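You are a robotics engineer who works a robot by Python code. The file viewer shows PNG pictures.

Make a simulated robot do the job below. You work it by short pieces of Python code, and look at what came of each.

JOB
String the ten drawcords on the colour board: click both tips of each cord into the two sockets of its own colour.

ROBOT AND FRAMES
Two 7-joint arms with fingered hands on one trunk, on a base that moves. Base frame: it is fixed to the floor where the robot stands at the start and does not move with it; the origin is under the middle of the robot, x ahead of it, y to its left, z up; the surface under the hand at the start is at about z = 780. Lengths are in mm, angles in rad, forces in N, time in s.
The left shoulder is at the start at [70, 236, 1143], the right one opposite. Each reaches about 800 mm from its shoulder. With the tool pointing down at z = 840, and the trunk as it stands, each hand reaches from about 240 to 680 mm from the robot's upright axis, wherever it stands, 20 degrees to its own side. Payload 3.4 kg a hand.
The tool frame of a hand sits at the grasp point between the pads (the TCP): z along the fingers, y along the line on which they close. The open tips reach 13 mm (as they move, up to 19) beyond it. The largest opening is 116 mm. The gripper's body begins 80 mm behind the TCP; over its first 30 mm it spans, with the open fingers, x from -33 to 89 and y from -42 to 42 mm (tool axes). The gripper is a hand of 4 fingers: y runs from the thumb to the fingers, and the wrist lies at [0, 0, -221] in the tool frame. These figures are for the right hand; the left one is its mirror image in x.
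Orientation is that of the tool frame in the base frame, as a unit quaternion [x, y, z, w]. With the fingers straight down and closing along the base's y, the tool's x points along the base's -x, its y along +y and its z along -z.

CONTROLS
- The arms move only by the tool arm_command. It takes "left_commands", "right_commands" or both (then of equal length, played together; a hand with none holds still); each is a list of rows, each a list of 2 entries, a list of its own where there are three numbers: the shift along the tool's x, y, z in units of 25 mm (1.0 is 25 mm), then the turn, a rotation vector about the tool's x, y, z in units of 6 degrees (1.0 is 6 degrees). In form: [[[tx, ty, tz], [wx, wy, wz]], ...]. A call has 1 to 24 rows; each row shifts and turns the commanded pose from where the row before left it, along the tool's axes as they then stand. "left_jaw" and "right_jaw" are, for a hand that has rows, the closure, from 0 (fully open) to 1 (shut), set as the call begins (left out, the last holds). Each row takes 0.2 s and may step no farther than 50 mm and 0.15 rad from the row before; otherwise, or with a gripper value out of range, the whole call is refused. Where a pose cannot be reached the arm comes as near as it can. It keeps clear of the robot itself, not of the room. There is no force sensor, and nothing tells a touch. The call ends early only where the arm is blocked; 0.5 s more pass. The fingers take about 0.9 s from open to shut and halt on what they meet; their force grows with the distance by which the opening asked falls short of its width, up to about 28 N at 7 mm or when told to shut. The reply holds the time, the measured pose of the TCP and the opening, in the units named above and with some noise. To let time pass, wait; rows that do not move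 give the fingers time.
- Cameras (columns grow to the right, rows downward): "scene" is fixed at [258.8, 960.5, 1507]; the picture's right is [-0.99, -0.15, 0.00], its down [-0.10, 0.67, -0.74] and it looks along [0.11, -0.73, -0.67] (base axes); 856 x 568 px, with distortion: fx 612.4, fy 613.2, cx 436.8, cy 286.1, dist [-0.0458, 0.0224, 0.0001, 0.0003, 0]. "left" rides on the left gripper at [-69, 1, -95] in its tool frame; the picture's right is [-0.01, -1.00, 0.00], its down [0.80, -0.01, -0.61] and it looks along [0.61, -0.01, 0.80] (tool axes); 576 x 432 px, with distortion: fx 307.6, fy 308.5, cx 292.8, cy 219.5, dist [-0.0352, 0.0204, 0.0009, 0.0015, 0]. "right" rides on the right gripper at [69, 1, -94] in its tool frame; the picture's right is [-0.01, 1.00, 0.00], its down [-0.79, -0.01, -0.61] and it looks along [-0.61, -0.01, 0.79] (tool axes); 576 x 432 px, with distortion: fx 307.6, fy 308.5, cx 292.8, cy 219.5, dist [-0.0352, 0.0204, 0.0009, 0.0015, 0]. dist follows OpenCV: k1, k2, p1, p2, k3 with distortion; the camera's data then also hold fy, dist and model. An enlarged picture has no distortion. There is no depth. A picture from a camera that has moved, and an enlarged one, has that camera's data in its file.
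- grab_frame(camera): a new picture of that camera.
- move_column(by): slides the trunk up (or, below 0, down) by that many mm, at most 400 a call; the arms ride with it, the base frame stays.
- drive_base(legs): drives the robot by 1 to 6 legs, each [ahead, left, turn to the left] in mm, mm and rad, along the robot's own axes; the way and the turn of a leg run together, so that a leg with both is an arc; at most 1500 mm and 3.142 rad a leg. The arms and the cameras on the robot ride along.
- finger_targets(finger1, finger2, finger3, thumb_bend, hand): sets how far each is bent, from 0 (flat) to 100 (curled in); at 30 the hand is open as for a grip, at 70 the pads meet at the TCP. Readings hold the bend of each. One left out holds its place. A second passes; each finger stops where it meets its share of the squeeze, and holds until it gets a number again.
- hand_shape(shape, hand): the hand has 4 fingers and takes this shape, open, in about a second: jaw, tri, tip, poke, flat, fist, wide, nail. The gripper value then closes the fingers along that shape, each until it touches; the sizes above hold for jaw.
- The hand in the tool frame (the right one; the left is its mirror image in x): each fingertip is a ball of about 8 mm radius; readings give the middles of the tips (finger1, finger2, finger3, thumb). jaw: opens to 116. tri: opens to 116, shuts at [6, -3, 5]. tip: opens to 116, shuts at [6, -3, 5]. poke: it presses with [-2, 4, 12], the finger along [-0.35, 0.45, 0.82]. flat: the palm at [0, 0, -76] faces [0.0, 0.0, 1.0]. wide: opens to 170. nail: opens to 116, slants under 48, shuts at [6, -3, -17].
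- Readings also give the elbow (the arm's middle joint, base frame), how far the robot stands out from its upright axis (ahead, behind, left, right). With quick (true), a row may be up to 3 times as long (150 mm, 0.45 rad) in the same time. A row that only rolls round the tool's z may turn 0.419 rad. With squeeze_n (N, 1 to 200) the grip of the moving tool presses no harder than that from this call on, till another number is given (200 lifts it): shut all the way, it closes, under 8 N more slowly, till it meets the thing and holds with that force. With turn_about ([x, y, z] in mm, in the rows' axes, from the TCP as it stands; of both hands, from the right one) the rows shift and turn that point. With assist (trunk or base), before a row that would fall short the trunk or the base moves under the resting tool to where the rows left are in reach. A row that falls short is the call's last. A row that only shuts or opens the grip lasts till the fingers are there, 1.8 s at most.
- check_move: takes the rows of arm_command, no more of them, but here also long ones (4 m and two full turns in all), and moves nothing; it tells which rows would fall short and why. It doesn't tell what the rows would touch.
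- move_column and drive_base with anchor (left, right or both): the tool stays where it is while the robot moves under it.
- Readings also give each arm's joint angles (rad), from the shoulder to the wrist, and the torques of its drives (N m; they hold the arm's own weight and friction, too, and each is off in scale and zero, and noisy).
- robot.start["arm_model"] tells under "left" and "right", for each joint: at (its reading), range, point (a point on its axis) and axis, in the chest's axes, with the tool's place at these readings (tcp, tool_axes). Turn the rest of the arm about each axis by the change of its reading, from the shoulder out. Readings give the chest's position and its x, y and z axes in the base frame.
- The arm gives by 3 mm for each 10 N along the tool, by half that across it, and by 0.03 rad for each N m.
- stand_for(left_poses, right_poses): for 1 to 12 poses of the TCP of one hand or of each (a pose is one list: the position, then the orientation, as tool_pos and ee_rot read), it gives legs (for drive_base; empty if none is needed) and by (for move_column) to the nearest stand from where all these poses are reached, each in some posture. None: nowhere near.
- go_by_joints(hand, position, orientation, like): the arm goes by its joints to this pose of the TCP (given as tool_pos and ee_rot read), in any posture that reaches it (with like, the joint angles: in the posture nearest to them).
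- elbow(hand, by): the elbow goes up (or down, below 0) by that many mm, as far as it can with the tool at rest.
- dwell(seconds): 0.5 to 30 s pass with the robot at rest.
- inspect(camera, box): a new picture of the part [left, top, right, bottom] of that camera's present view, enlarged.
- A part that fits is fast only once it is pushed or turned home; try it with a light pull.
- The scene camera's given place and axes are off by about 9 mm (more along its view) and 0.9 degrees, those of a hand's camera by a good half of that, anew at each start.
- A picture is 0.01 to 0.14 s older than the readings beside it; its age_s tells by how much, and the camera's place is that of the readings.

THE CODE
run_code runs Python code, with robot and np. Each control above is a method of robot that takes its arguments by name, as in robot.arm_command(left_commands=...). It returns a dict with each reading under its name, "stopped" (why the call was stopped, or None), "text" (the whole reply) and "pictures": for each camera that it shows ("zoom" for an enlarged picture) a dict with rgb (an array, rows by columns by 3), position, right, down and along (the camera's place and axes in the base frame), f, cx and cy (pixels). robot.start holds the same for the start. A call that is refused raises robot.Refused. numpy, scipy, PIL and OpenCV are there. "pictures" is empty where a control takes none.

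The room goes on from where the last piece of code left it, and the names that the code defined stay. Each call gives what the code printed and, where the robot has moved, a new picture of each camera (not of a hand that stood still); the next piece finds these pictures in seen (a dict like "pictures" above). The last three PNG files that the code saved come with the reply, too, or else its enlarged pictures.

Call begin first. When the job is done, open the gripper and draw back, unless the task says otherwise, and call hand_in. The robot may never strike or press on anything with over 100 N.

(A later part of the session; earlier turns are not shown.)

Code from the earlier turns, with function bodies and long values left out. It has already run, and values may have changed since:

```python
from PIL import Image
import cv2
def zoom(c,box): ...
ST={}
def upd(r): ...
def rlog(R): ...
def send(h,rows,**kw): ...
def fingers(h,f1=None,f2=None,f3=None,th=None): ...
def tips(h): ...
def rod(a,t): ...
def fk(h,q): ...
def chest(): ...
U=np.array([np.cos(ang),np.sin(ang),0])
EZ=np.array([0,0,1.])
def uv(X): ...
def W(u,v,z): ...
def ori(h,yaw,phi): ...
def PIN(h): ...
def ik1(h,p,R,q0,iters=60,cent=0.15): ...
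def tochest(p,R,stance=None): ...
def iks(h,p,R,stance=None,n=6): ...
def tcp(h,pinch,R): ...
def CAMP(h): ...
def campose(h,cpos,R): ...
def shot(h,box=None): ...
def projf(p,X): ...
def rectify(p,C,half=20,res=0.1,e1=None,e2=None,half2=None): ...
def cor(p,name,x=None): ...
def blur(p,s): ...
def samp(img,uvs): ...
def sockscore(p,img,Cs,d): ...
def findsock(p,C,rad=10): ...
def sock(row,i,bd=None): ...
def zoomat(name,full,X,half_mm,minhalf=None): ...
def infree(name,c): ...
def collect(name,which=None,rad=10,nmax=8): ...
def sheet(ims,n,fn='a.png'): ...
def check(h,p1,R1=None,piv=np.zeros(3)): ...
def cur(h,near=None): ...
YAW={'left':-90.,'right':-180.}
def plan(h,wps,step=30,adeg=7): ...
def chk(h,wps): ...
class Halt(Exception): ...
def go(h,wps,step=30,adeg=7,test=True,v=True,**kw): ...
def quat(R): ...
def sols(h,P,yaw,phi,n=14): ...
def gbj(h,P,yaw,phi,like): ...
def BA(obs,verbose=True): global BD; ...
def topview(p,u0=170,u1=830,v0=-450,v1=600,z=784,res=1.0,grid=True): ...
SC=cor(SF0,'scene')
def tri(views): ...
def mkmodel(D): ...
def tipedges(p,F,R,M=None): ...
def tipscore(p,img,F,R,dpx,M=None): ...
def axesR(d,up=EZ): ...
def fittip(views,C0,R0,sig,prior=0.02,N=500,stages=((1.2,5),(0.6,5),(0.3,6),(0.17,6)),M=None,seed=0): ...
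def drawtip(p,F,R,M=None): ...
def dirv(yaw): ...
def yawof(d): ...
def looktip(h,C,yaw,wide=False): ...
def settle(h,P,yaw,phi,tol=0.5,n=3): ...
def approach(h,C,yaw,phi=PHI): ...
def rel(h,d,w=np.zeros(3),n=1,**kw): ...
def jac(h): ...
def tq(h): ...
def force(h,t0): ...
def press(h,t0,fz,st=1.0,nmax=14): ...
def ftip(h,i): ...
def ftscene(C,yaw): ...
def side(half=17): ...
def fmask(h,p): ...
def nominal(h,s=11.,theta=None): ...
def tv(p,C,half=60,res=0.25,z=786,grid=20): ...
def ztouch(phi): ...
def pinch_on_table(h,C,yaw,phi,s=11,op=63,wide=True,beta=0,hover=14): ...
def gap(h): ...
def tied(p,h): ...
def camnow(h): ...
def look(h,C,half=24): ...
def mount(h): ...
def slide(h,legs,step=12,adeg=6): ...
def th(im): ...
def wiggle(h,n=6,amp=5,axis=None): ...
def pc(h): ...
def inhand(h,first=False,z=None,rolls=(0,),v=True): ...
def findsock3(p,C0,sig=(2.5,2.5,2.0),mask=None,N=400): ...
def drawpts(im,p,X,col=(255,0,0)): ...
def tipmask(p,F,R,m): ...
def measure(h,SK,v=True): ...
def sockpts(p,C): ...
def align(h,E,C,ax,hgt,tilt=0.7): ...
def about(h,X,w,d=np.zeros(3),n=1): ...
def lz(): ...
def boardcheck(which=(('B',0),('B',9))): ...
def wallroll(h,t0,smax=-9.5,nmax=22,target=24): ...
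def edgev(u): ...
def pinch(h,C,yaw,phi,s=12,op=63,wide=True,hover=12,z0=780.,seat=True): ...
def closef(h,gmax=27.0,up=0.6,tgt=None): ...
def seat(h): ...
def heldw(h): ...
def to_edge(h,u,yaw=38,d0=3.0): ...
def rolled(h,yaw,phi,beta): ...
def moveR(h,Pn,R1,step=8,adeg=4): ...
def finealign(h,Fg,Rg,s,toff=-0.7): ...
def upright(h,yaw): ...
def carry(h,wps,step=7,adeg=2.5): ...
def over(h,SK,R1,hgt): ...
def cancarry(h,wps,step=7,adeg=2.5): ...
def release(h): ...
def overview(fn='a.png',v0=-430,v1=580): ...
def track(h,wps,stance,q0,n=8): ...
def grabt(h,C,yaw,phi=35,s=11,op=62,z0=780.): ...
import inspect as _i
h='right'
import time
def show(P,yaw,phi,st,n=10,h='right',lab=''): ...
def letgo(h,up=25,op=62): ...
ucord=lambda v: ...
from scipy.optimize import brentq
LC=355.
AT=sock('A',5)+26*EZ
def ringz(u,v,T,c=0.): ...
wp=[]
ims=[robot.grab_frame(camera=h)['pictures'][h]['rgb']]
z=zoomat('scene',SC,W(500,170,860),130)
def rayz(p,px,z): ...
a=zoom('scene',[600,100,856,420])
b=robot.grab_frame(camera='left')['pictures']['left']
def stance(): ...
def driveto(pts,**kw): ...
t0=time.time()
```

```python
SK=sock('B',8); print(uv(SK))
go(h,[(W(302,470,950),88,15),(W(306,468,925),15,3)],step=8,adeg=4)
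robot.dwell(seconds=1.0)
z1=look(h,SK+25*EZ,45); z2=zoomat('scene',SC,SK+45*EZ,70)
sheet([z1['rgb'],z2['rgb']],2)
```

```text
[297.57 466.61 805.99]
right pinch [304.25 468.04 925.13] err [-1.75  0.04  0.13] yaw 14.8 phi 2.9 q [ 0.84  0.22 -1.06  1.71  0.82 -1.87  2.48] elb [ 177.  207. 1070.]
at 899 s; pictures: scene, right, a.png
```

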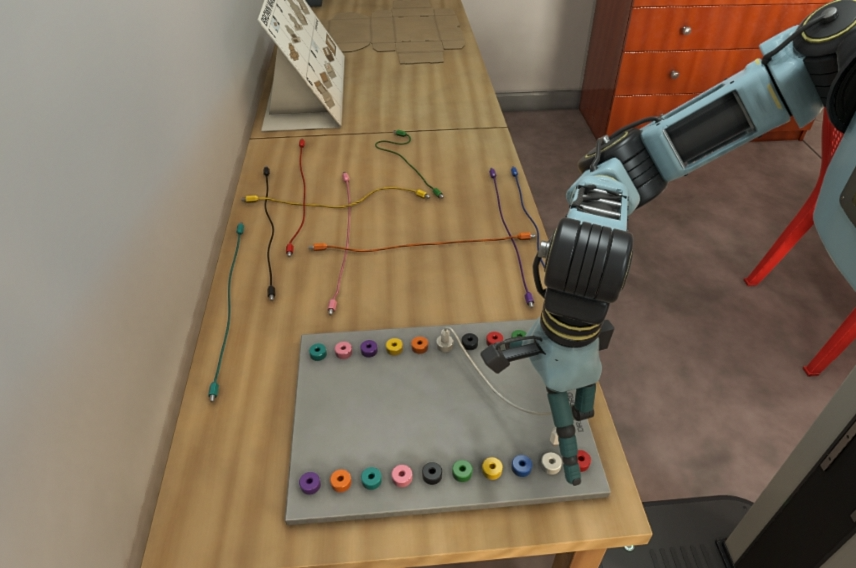

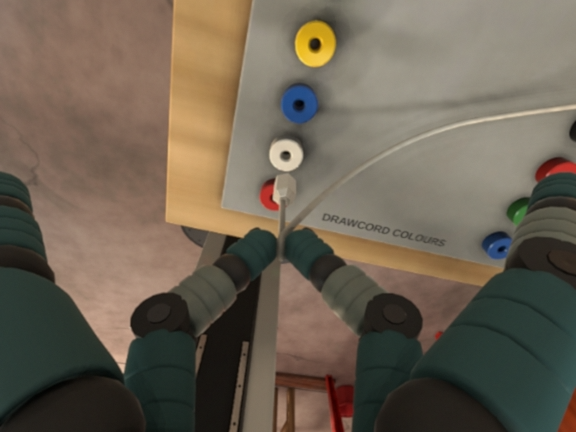

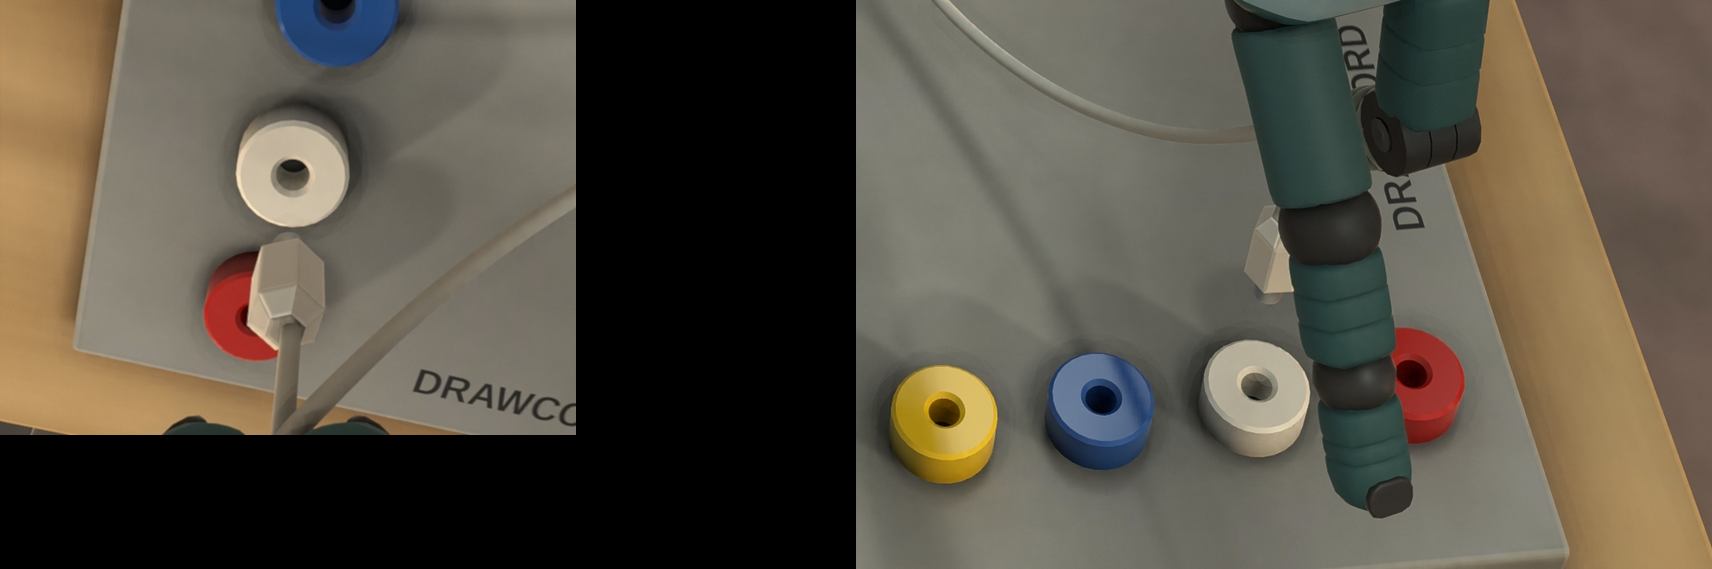

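```python
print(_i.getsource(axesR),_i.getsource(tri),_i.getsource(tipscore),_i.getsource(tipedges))
def tiesock(z,SK,rad=4):
    C,sc=findsock(z,SK,rad); q=dict(z); q['position']=np.array(z['position'])-(C-SK); return q,uv(C-SK)[:2],sc
def downR(roll): 
    a=dirv(roll); return np.stack([-EZ,a,np.cross(-EZ,a)],1)
def hangfit(views,E0,sig=(6,4,4),rolls=(0,20,40),tilt=3):
    best=None
    for k,ro in enumerate(rolls):
        R0=downR(ro)
        o=fittip(views,E0+20*EZ,R0,[*sig,10,tilt,tilt],prior=0.01,N=300,stages=((1.5,4),(0.8,4),(0.4,5),(0.2,6)),seed=k)
        if best is None or o[2]>best[2]: best=o
    return best
a1,o1,s1=tiesock(z1,SK); a2,o2,s2=tiesock(z2,SK); print(o1,s1,o2,s2)
F,Rw,sc,mu=hangfit([a1,a2],W(296,468,838)); E=F+10*Rw[:,0]; print(uv(E-SK),uv(Rw[:,0]),sc)
sheet([drawtip(a1,F,Rw),drawtip(a2,F,Rw)[100:500,200:650]],2)
```

```text
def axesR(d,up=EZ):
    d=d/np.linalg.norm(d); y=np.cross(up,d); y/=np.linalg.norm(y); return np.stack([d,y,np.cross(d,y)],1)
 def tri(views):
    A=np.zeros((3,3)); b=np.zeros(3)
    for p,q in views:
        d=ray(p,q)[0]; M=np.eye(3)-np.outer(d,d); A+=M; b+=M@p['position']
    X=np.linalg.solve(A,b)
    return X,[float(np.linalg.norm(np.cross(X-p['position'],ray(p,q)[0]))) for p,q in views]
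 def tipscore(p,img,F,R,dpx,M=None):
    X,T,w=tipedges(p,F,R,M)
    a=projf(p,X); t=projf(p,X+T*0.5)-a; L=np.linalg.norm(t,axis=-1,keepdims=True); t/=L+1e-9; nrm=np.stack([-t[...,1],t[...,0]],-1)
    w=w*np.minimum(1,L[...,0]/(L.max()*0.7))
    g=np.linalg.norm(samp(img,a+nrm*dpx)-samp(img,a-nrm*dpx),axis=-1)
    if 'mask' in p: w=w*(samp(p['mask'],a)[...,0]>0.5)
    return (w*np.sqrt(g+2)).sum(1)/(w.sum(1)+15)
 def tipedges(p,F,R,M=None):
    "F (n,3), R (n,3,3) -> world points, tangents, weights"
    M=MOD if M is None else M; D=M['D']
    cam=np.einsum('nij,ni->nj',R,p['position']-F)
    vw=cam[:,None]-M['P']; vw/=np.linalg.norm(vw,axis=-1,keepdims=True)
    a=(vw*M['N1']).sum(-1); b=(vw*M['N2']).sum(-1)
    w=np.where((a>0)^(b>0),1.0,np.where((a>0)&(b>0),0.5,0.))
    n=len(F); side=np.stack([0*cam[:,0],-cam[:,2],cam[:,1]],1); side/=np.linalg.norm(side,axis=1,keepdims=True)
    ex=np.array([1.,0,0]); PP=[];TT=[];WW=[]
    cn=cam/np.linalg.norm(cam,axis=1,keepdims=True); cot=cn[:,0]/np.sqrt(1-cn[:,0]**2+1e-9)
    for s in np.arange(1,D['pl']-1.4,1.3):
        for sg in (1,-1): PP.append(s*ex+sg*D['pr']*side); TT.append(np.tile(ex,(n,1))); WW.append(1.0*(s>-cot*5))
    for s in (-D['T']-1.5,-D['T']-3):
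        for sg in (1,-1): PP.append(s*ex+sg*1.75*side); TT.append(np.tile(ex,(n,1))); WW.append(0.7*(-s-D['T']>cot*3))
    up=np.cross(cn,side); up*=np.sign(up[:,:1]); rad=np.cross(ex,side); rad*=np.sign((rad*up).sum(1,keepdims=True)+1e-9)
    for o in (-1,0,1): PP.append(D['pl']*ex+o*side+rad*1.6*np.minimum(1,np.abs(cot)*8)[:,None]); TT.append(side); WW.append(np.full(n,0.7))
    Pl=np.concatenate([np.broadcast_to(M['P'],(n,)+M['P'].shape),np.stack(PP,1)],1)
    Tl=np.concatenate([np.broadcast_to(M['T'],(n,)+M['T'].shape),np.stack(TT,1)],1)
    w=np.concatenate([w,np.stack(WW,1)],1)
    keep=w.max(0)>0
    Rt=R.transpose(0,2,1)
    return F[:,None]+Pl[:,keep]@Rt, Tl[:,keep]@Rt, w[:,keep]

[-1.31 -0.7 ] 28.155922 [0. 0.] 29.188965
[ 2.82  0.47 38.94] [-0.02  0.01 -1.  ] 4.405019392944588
at 899 s; pictures: a.png
```

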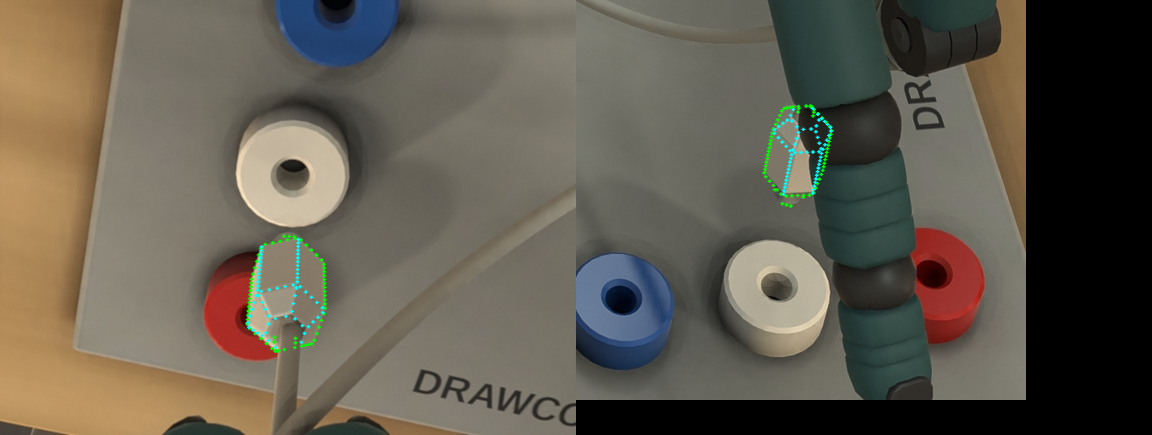

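```python
def hangmeas(h,SK,Eg,Rg=None,sig=(2,2,2),wait=0.7):
    if wait: upd(robot.dwell(seconds=wait))
    M=(Eg+SK)/2+12*EZ; hf=max(26,(Eg[2]-SK[2])/2+26)
    a1,o1,s1=tiesock(look(h,M,hf*0.85),SK); a2,o2,s2=tiesock(zoomat('scene',SC,M,hf),SK)
    if Rg is None: F,Rw,sc,mu=hangfit([a1,a2],Eg,sig)
    else: F,Rw,sc,mu=fittip([a1,a2],Eg-20*Rg[:,0],Rg,[*sig,10,4,4],prior=0.01,N=300,stages=((1.0,4),(0.5,5),(0.2,6)))
    E=F+10*Rw[:,0]; print(' pin-hole',uv(E-SK),'axis',uv(Rw[:,0]),'roll %.0f sc %.2f'%(yawof(Rw[:,1])%60,sc))
    return E,Rw,np.hstack([cv2.resize(drawtip(a1,F,Rw),(384,288)),cv2.resize(drawtip(a2,F,Rw),(434,288))])
P=cur(h)[0]; d=SK+15*EZ-E
rel(h,d,w=np.radians(30)*EZ,n=8); YAW[h]=45
E,Rw,i1=hangmeas(h,SK,SK+15*EZ,sig=(3,4,4),wait=1.0)
rel(h,SK+3*EZ-E,n=4)
E,Rw,i2=hangmeas(h,SK,SK+3*EZ,Rw)
sheet([i1,i2],1)
```

```text
pin-hole [ 0.85  5.18 23.42] axis [-0.04  0.02 -1.  ] roll 59 sc 3.96
 pin-hole [-1.89 -4.54 -0.19] axis [ 0.01  0.02 -1.  ] roll 58 sc 5.53
at 906 s; pictures: scene, right, a.png
```

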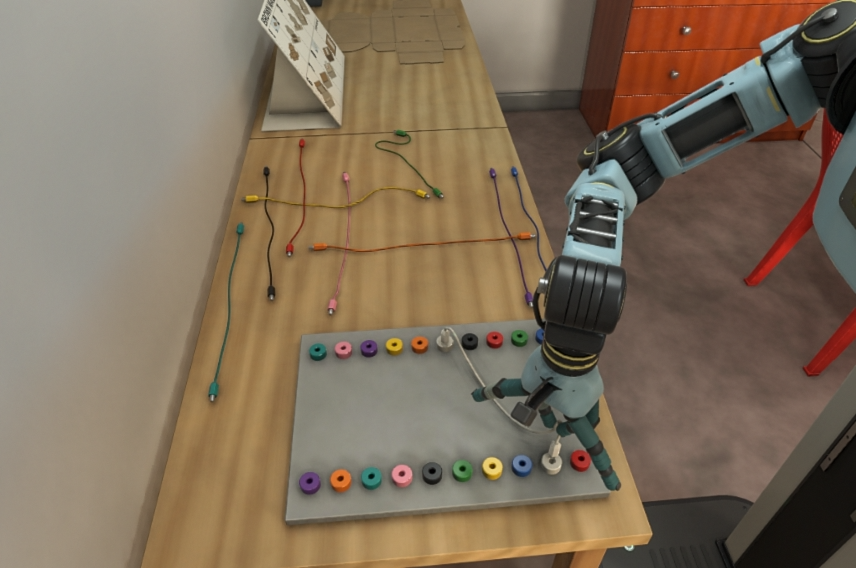

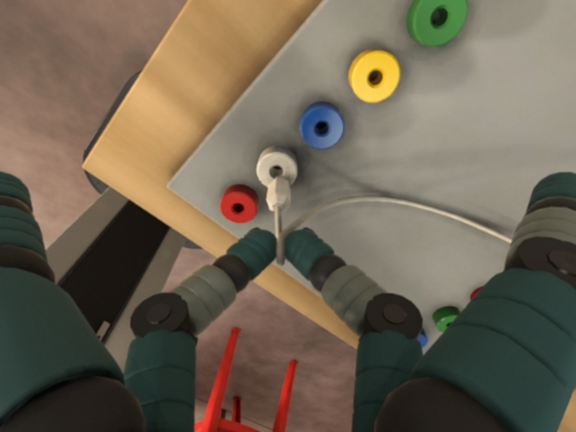

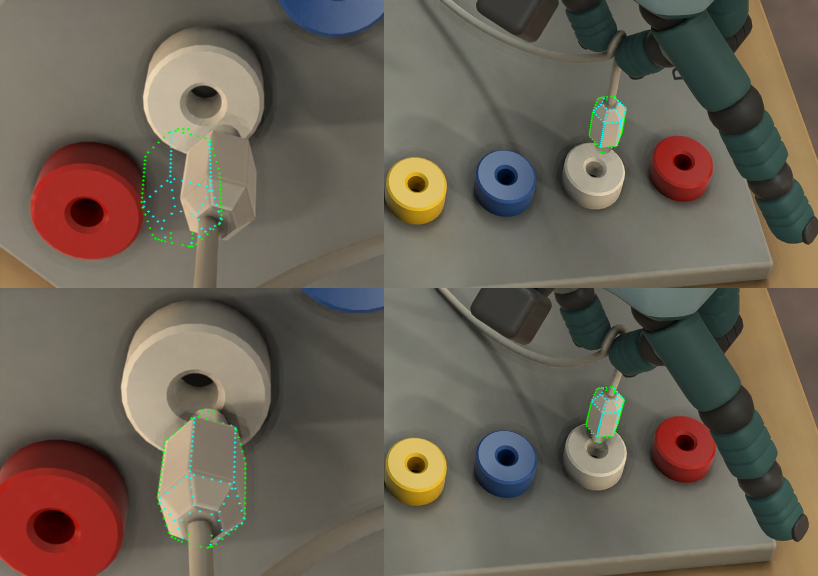

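```python
rel(h,np.array(9*EZ+W(0,6,0)),n=4)
ims=[]
for k in range(3):
    E,Rw,i1=hangmeas(h,SK,SK+W(0,-2,3) if k==0 else E,Rw,sig=(2,3,3),wait=1.0); ims.append(i1); print(ST['clock'])
sheet(ims,1)
```

```text
pin-hole [1.67 1.19 4.78] axis [ 0.04  0.07 -1.  ] roll 58 sc 4.63
908.0
 pin-hole [ 0.47 -0.62  2.54] axis [ 0.01  0.03 -1.  ] roll 59 sc 5.48
909.3
 pin-hole [ 0.6  -0.54  0.43] axis [ 0.04  0.05 -1.  ] roll 58 sc 4.33
910.3
at 911 s; pictures: scene, right, a.png
```

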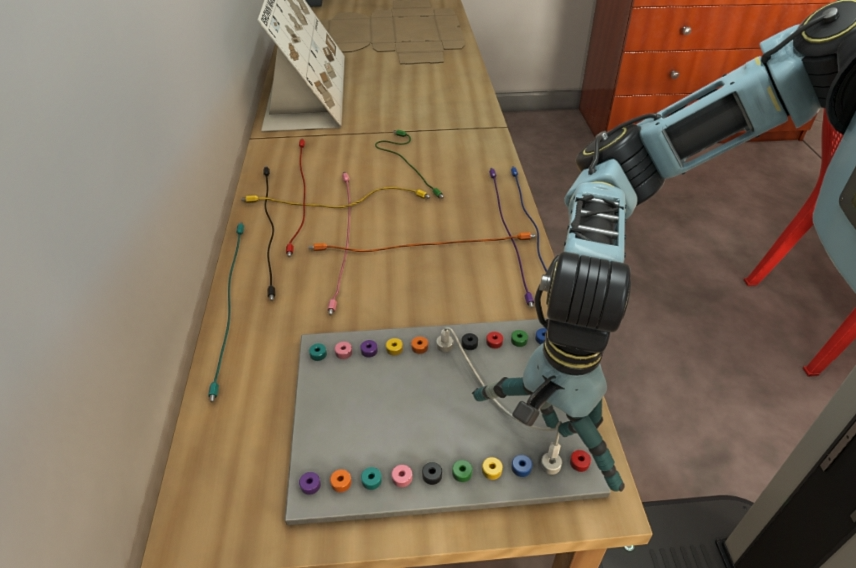

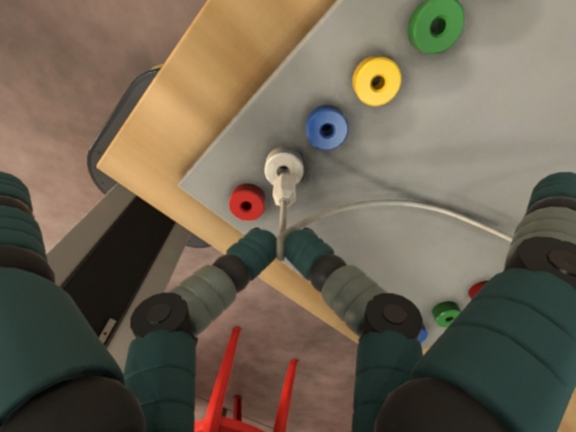

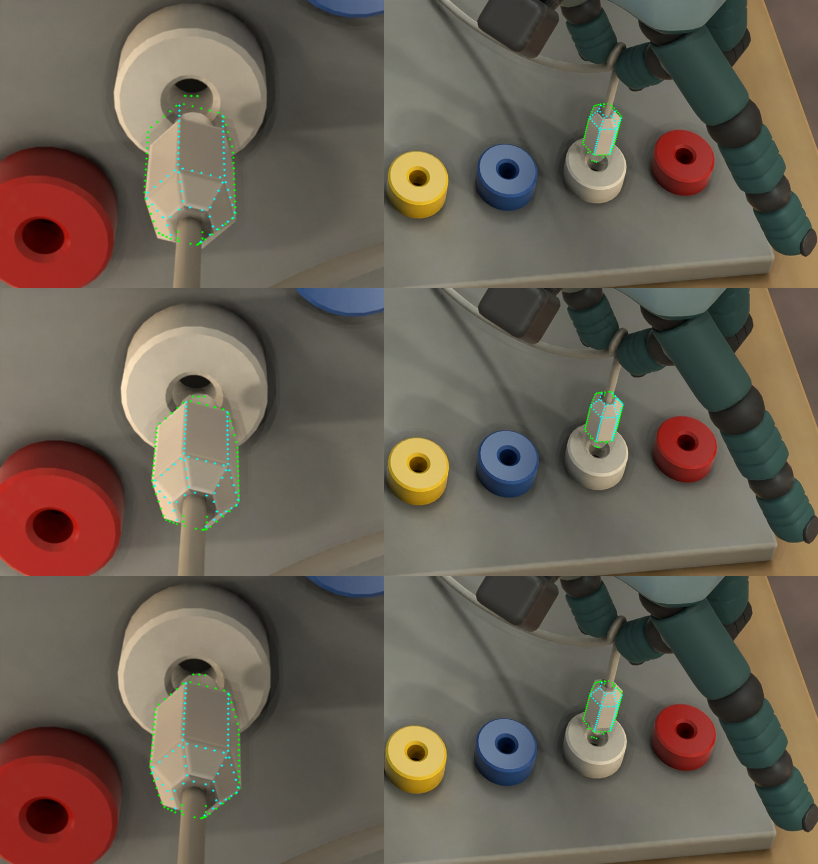

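```python
ims=[]
for k in range(3):
    rel(h,-3*EZ+(W(-0.5,0.5,0) if k==0 else 0),n=2)
    E,Rw,i1=hangmeas(h,SK,E-1.5*EZ,Rw,sig=(2,1.5,1.5),wait=0.5); ims.append(i1); print(ST['clock'],uv(cur(h)[0]))
sheet(ims,1)
```

```text
pin-hole [-5.35  8.6  -0.11] axis [-0.09  0.25 -0.96] roll 3 sc 5.34
912.1 [300.58 469.89 887.  ]
 pin-hole [-5.12  8.58  1.28] axis [-0.15  0.46 -0.87] roll 7 sc 5.83
913.8 [301.17 470.15 884.5 ]
 pin-hole [-5.33  8.2   1.01] axis [-0.19  0.57 -0.8 ] roll 8 sc 5.48
915.0 [300.44 469.72 881.1 ]
at 915 s; pictures: scene, right, a.png
```

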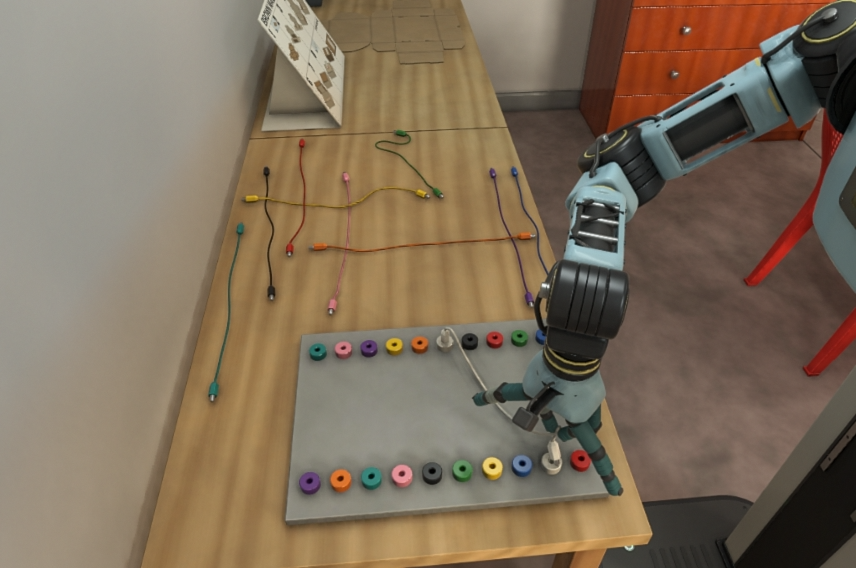

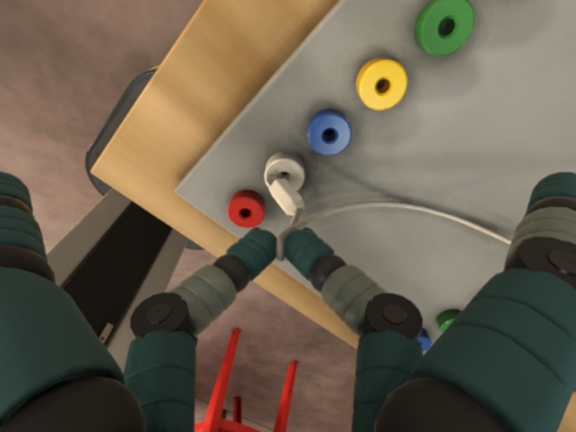

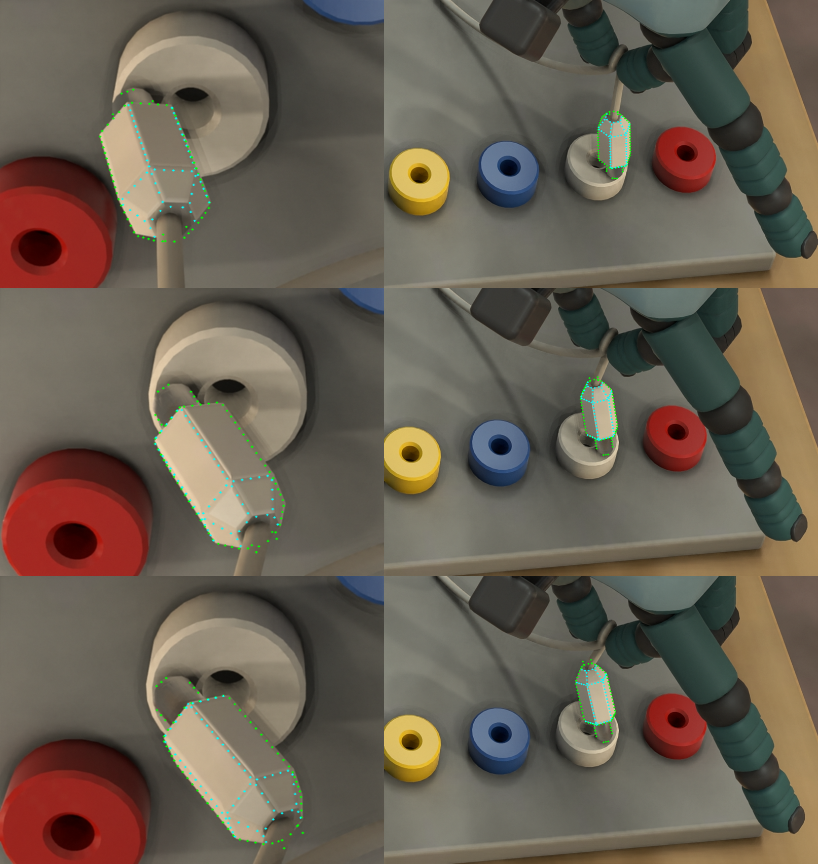

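```python
ims=[]
dr=W(0.54,-0.84,0)
rel(h,3*EZ+10*dr,n=6)
E,Rw,i1=hangmeas(h,SK,E,Rw,sig=(2,3,3),wait=0); ims.append(i1); print(ST['clock'],uv(cur(h)[0]))
for k in range(3):
    if np.linalg.norm((E-SK)[:2])<2.5: break
    rel(h,1.0*EZ+3*dr,n=4)
    E,Rw,i1=hangmeas(h,SK,E,Rw,sig=(2,3,3),wait=0); ims.append(i1); print(ST['clock'],uv(cur(h)[0]))
sheet(ims,2)
```

```text
pin-hole [-5.37  8.59  0.24] axis [-0.22  0.51 -0.83] roll 3 sc 5.86
916.4 [305.47 461.52 882.8 ]
 pin-hole [-7.79  0.97 -0.92] axis [-0.33  0.31 -0.89] roll 32 sc 4.33
917.7 [306.77 458.92 885.7 ]
 pin-hole [-4.59 -3.12  0.64] axis [-0.28  0.22 -0.93] roll 15 sc 5.81
919.9 [309.11 456.77 885.4 ]
 pin-hole [ 2.98 -7.39  3.66] axis [-0.16  0.12 -0.98] roll 9 sc 5.51
921.0 [311.57 454.7  888.  ]
at 921 s; pictures: scene, right, a.png
```

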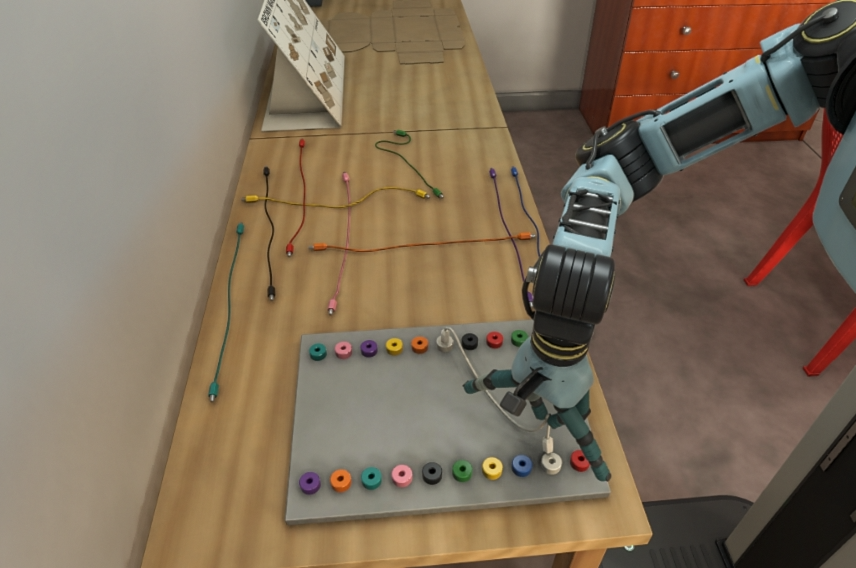

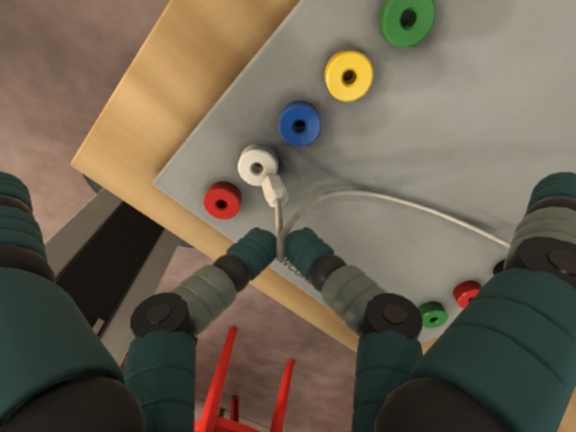

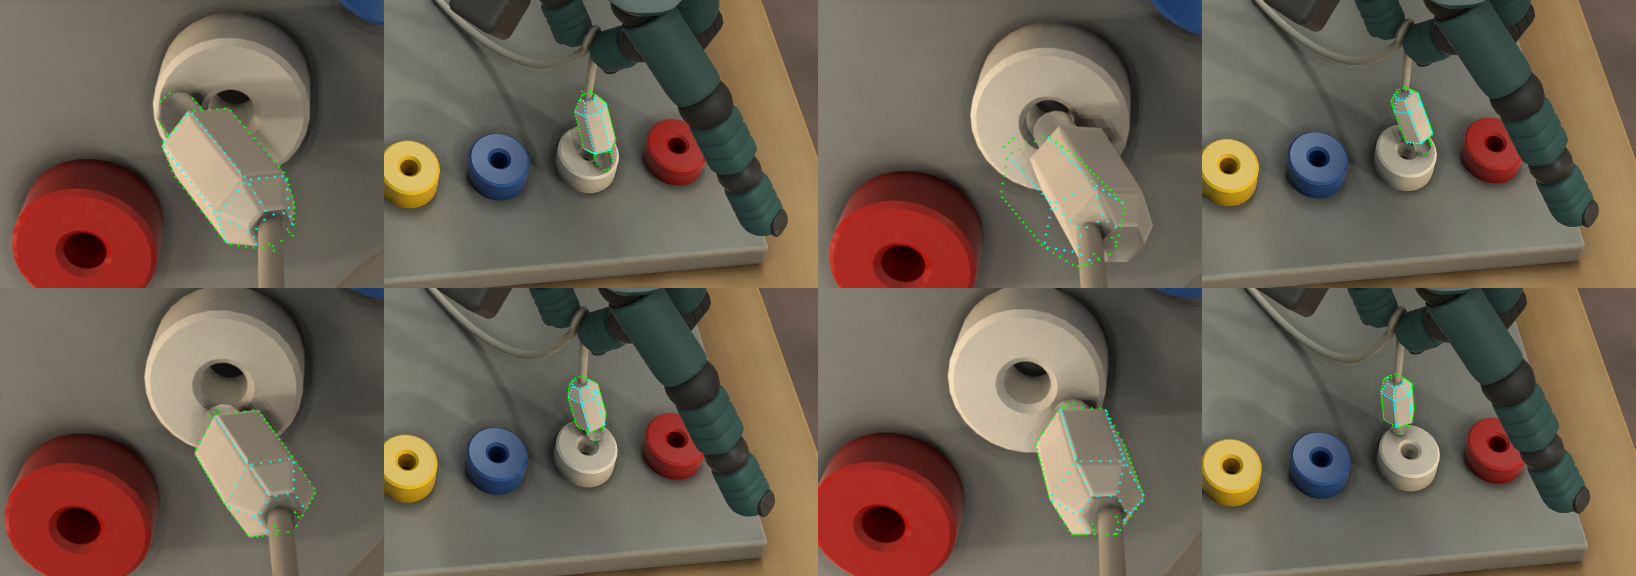

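```python
ims=[]; ts=[]
for k in range(8):
    r=robot.inspect(camera=h,box=[226,140,322,212]); ts.append(r.get('clock')); ims.append(cv2.resize(r['pictures']['zoom']['rgb'],(192,144)))
upd(robot.dwell(seconds=10))
for k in range(8):
    r=robot.inspect(camera=h,box=[226,140,322,212]); ts.append(r.get('clock')); ims.append(cv2.resize(r['pictures']['zoom']['rgb'],(192,144)))
print(ts); sheet(ims,8)
```

```text
[None, None, None, None, None, None, None, None, None, None, None, None, None, None, None, None]
at 932 s; pictures: scene, a.png
```

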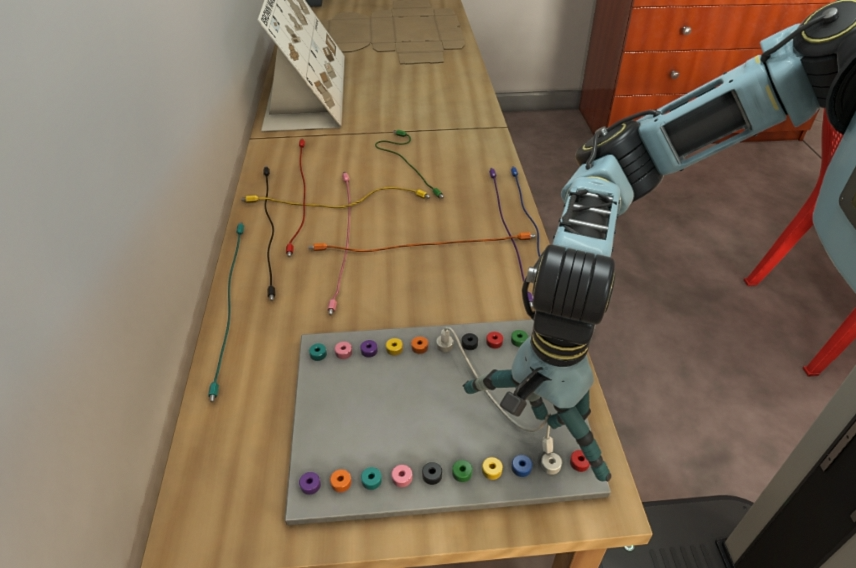

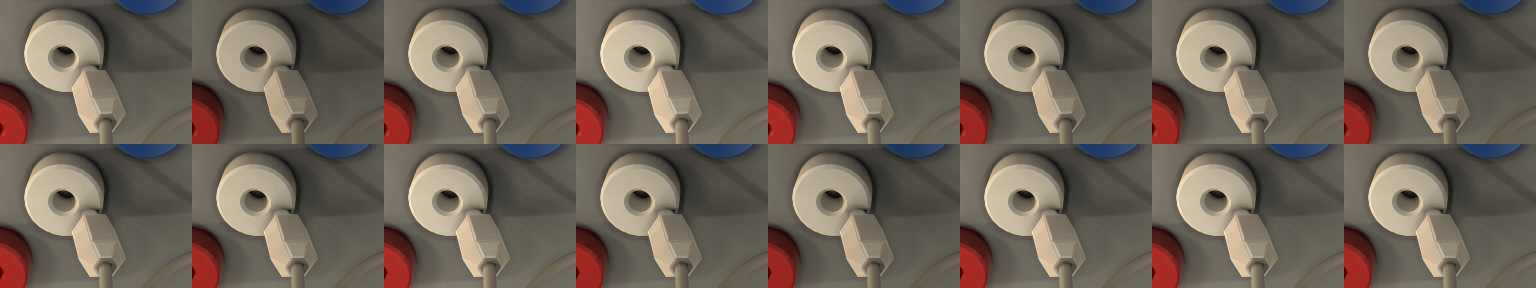

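```python
ims=[]
E,Rw,i1=hangmeas(h,SK,E,Rw,sig=(2,2,2),wait=0); ims.append(i1)
rel(h,W(-11,15,-2.0),n=8)
E,Rw,i1=hangmeas(h,SK,E,Rw,sig=(2,2,2),wait=0); ims.append(i1); print(ST['clock'],uv(cur(h)[0]))
for k in range(8):
    if np.linalg.norm((E-SK)[:2])<2.5: break
    rel(h,0.5*EZ,n=2)
    E,Rw,i1=hangmeas(h,SK,E,Rw,sig=(1.5,3,3),wait=0.5); ims.append(i1); print(ST['clock'],uv(cur(h)[0]))
sheet(ims[-4:],2)
```

```text
pin-hole [ 2.35 -9.01  0.42] axis [-0.15  0.14 -0.98] roll 9 sc 5.62
 pin-hole [  6.89 -13.63   0.23] axis [ 0.15 -0.24 -0.96] roll 9 sc 4.69
933.9 [299.75 469.07 885.2 ]
 pin-hole [  6.74 -14.1   -0.57] axis [ 0.16 -0.24 -0.96] roll 9 sc 5.61
935.1 [299.88 469.14 885.1 ]
 pin-hole [  6.4  -13.91   0.  ] axis [ 0.15 -0.25 -0.96] roll 9 sc 5.41
936.1 [299.68 469.19 885.6 ]
 pin-hole [  5.75 -13.09   0.69] axis [ 0.14 -0.23 -0.96] roll 10 sc 5.50
937.2 [299.17 468.8  886.7 ]
 pin-hole [  5.72 -13.04   0.75] axis [ 0.15 -0.24 -0.96] roll 10 sc 5.46
938.2 [299.17 468.8  886.7 ]
 pin-hole [  4.49 -11.12   0.7 ] axis [ 0.14 -0.22 -0.97] roll 10 sc 5.30
939.3 [299.15 469.94 887.  ]
 pin-hole [ 3.68  0.03 -2.83] axis [ 0.23 -0.2  -0.95] roll 13 sc 3.16
940.8 [299.81 470.5  887.3 ]
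 pin-hole [1.99 2.85 0.88] axis [ 0.11  0.12 -0.99] roll 3 sc 3.40
943.1 [299.71 470.52 887.2 ]
 pin-hole [ 4.79  7.04 10.31] axis [ 0.06  0.08 -1.  ] roll 3 sc 3.99
944.5 [300.19 468.75 887.9 ]
at 945 s; pictures: scene, right, a.png
```

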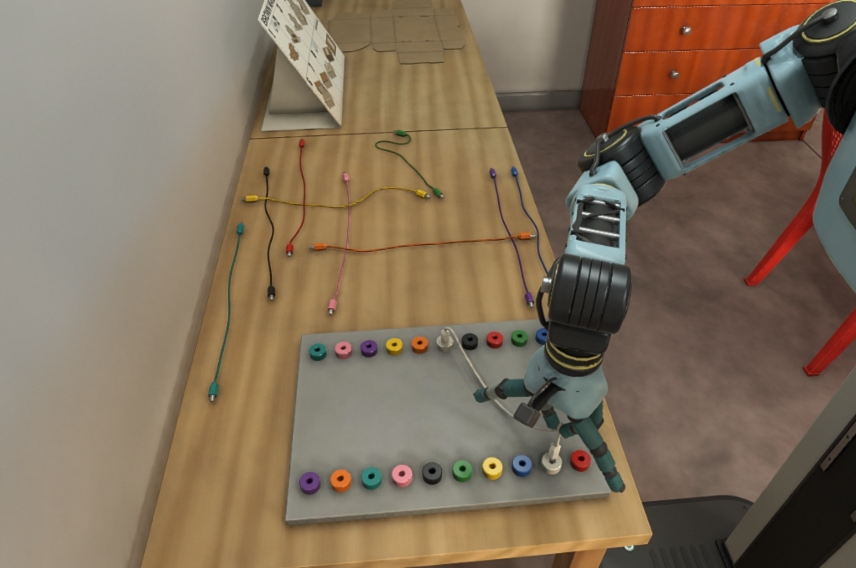

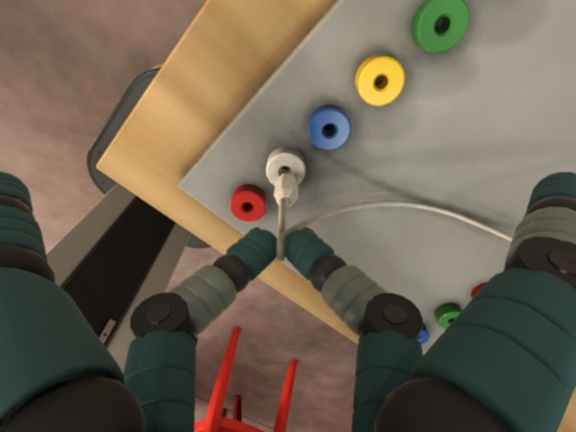

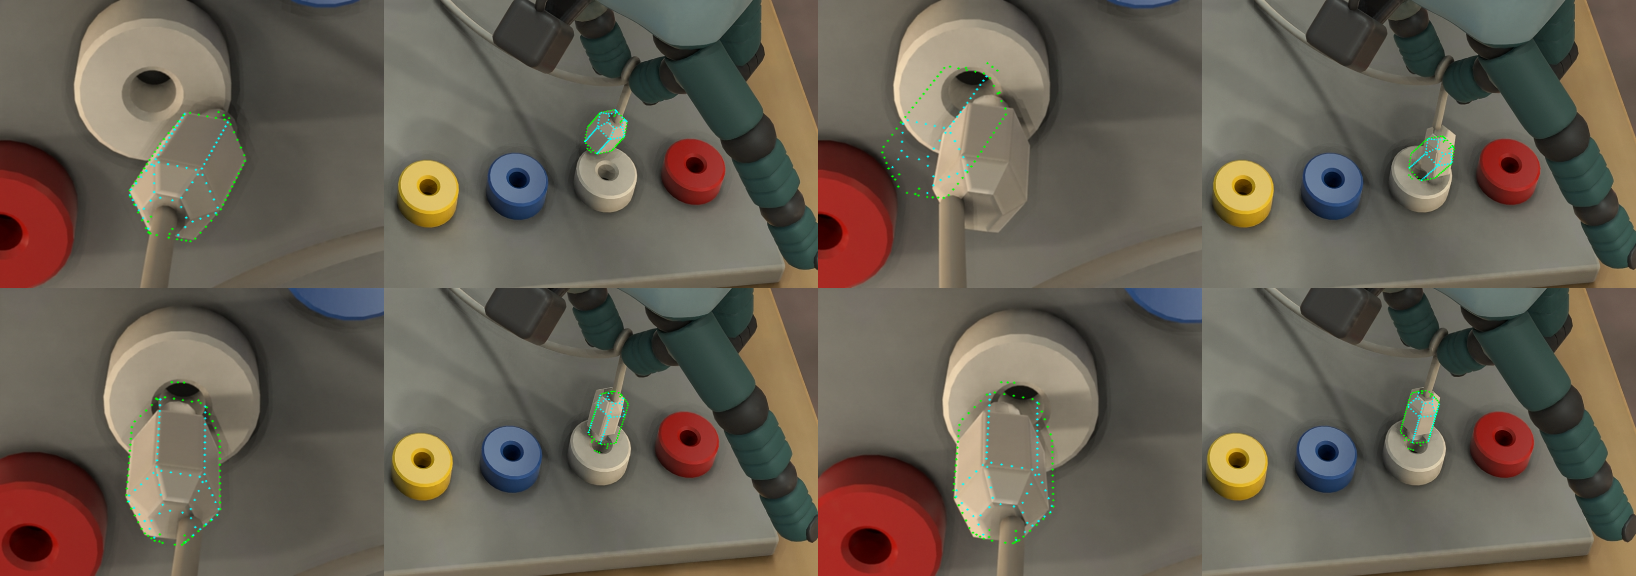

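```python
ims=[]; t0=time.time()
for w in (0,5,8):
    if w: upd(robot.dwell(seconds=w))
    for k in range(8):
        r=robot.inspect(camera=h,box=[236,140,332,212]); ims.append(cv2.resize(r['pictures']['zoom']['rgb'],(192,144)))
print(time.time()-t0); sheet(ims,8)
E,Rw,i1=hangmeas(h,SK,SK+2*EZ,None,sig=(2,2,2),wait=0); Image.fromarray(i1).save('b.png')
```

```text
37.290637493133545
 pin-hole [-1.44 -0.88 -0.3 ] axis [ 0.    0.02 -1.  ] roll 5 sc 5.43
at 960 s; pictures: scene, a.png, b.png
```

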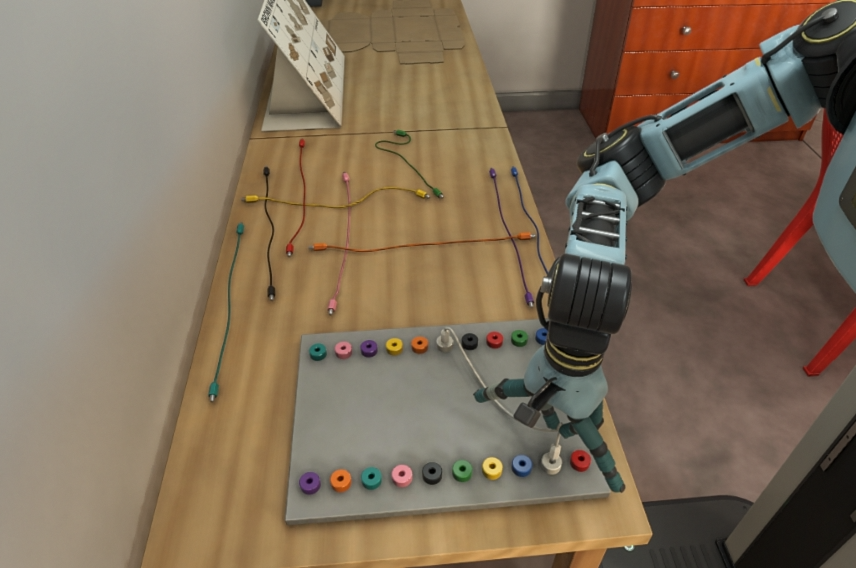

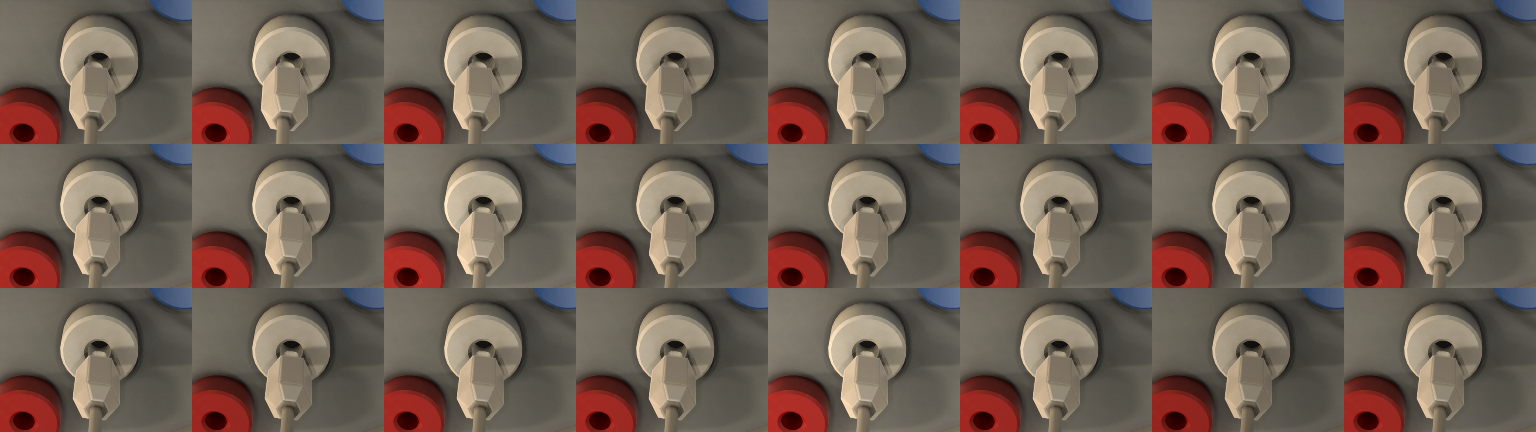

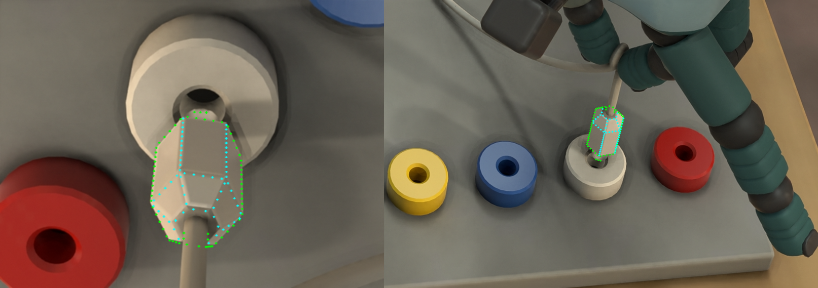

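```python
ims=[]
for k in range(4):
    rel(h,-2*EZ+(W(0.8,0.5,0) if k==0 else 0),n=3)
    E,Rw,i1=hangmeas(h,SK,E-1.2*EZ,Rw,sig=(1.5,1.5,1.5),wait=0.5); ims.append(i1); print(ST['clock'],uv(cur(h)[0]))
    if Rw[2,0]>-0.97: break
sheet(ims,2)
```

```text
pin-hole [ 0.21  0.21 -0.66] axis [ 0.03  0.05 -1.  ] roll 12 sc 5.56
960.9 [301.04 469.67 887.1 ]
 pin-hole [ 0.29  0.34 -0.63] axis [ 0.03  0.05 -1.  ] roll 12 sc 5.51
962.1 [300.71 471.61 883.6 ]
 pin-hole [ 0.35  0.42 -0.54] axis [ 0.04  0.05 -1.  ] roll 12 sc 5.52
963.6 [300.61 469.98 881.1 ]
 pin-hole [ 0.3   0.36 -0.57] axis [ 0.03  0.05 -1.  ] roll 12 sc 5.61
964.9 [300.71 470.37 879.7 ]
at 965 s; pictures: scene, right, a.png
```

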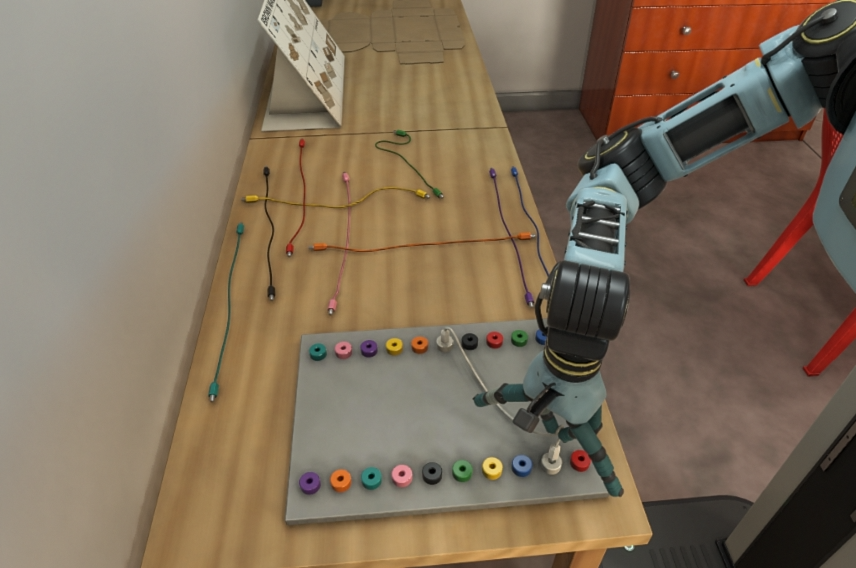

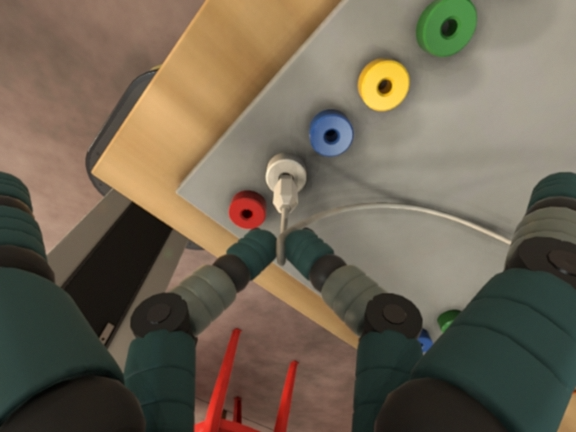

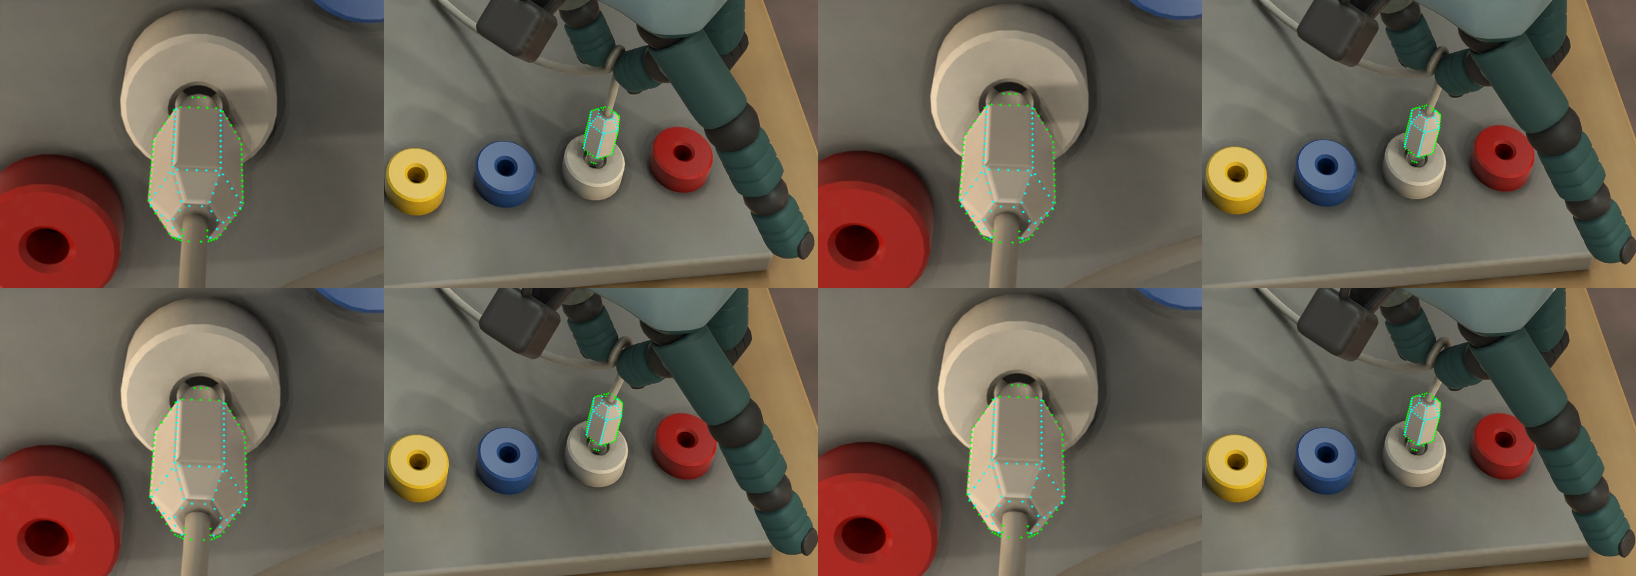

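```python
ims=[]
for d in [W(2,2,-8),W(2,2,-8),W(0,0,-8)]:
    rel(h,d,n=5)
    E,Rw,i1=hangmeas(h,SK,E,Rw,sig=(1.5,1.5,1.5),wait=0.5); ims.append(i1); print(ST['clock'],uv(cur(h)[0]))
    if Rw[2,0]>-0.97: break
sheet(ims,2)
```

```text
pin-hole [ 0.25  0.25 -0.57] axis [ 0.03  0.05 -1.  ] roll 12 sc 5.46
966.8 [303.84 472.56 872.6 ]
 pin-hole [ 0.38  0.39 -0.29] axis [ 0.03  0.05 -1.  ] roll 12 sc 4.53
968.6 [305.76 473.21 865.3 ]
 pin-hole [ 3.61  3.31 -3.91] axis [ 0.11  0.11 -0.99] roll 12 sc 3.57
970.5 [304.9  474.26 855.8 ]
at 970 s; pictures: scene, right, a.png
```

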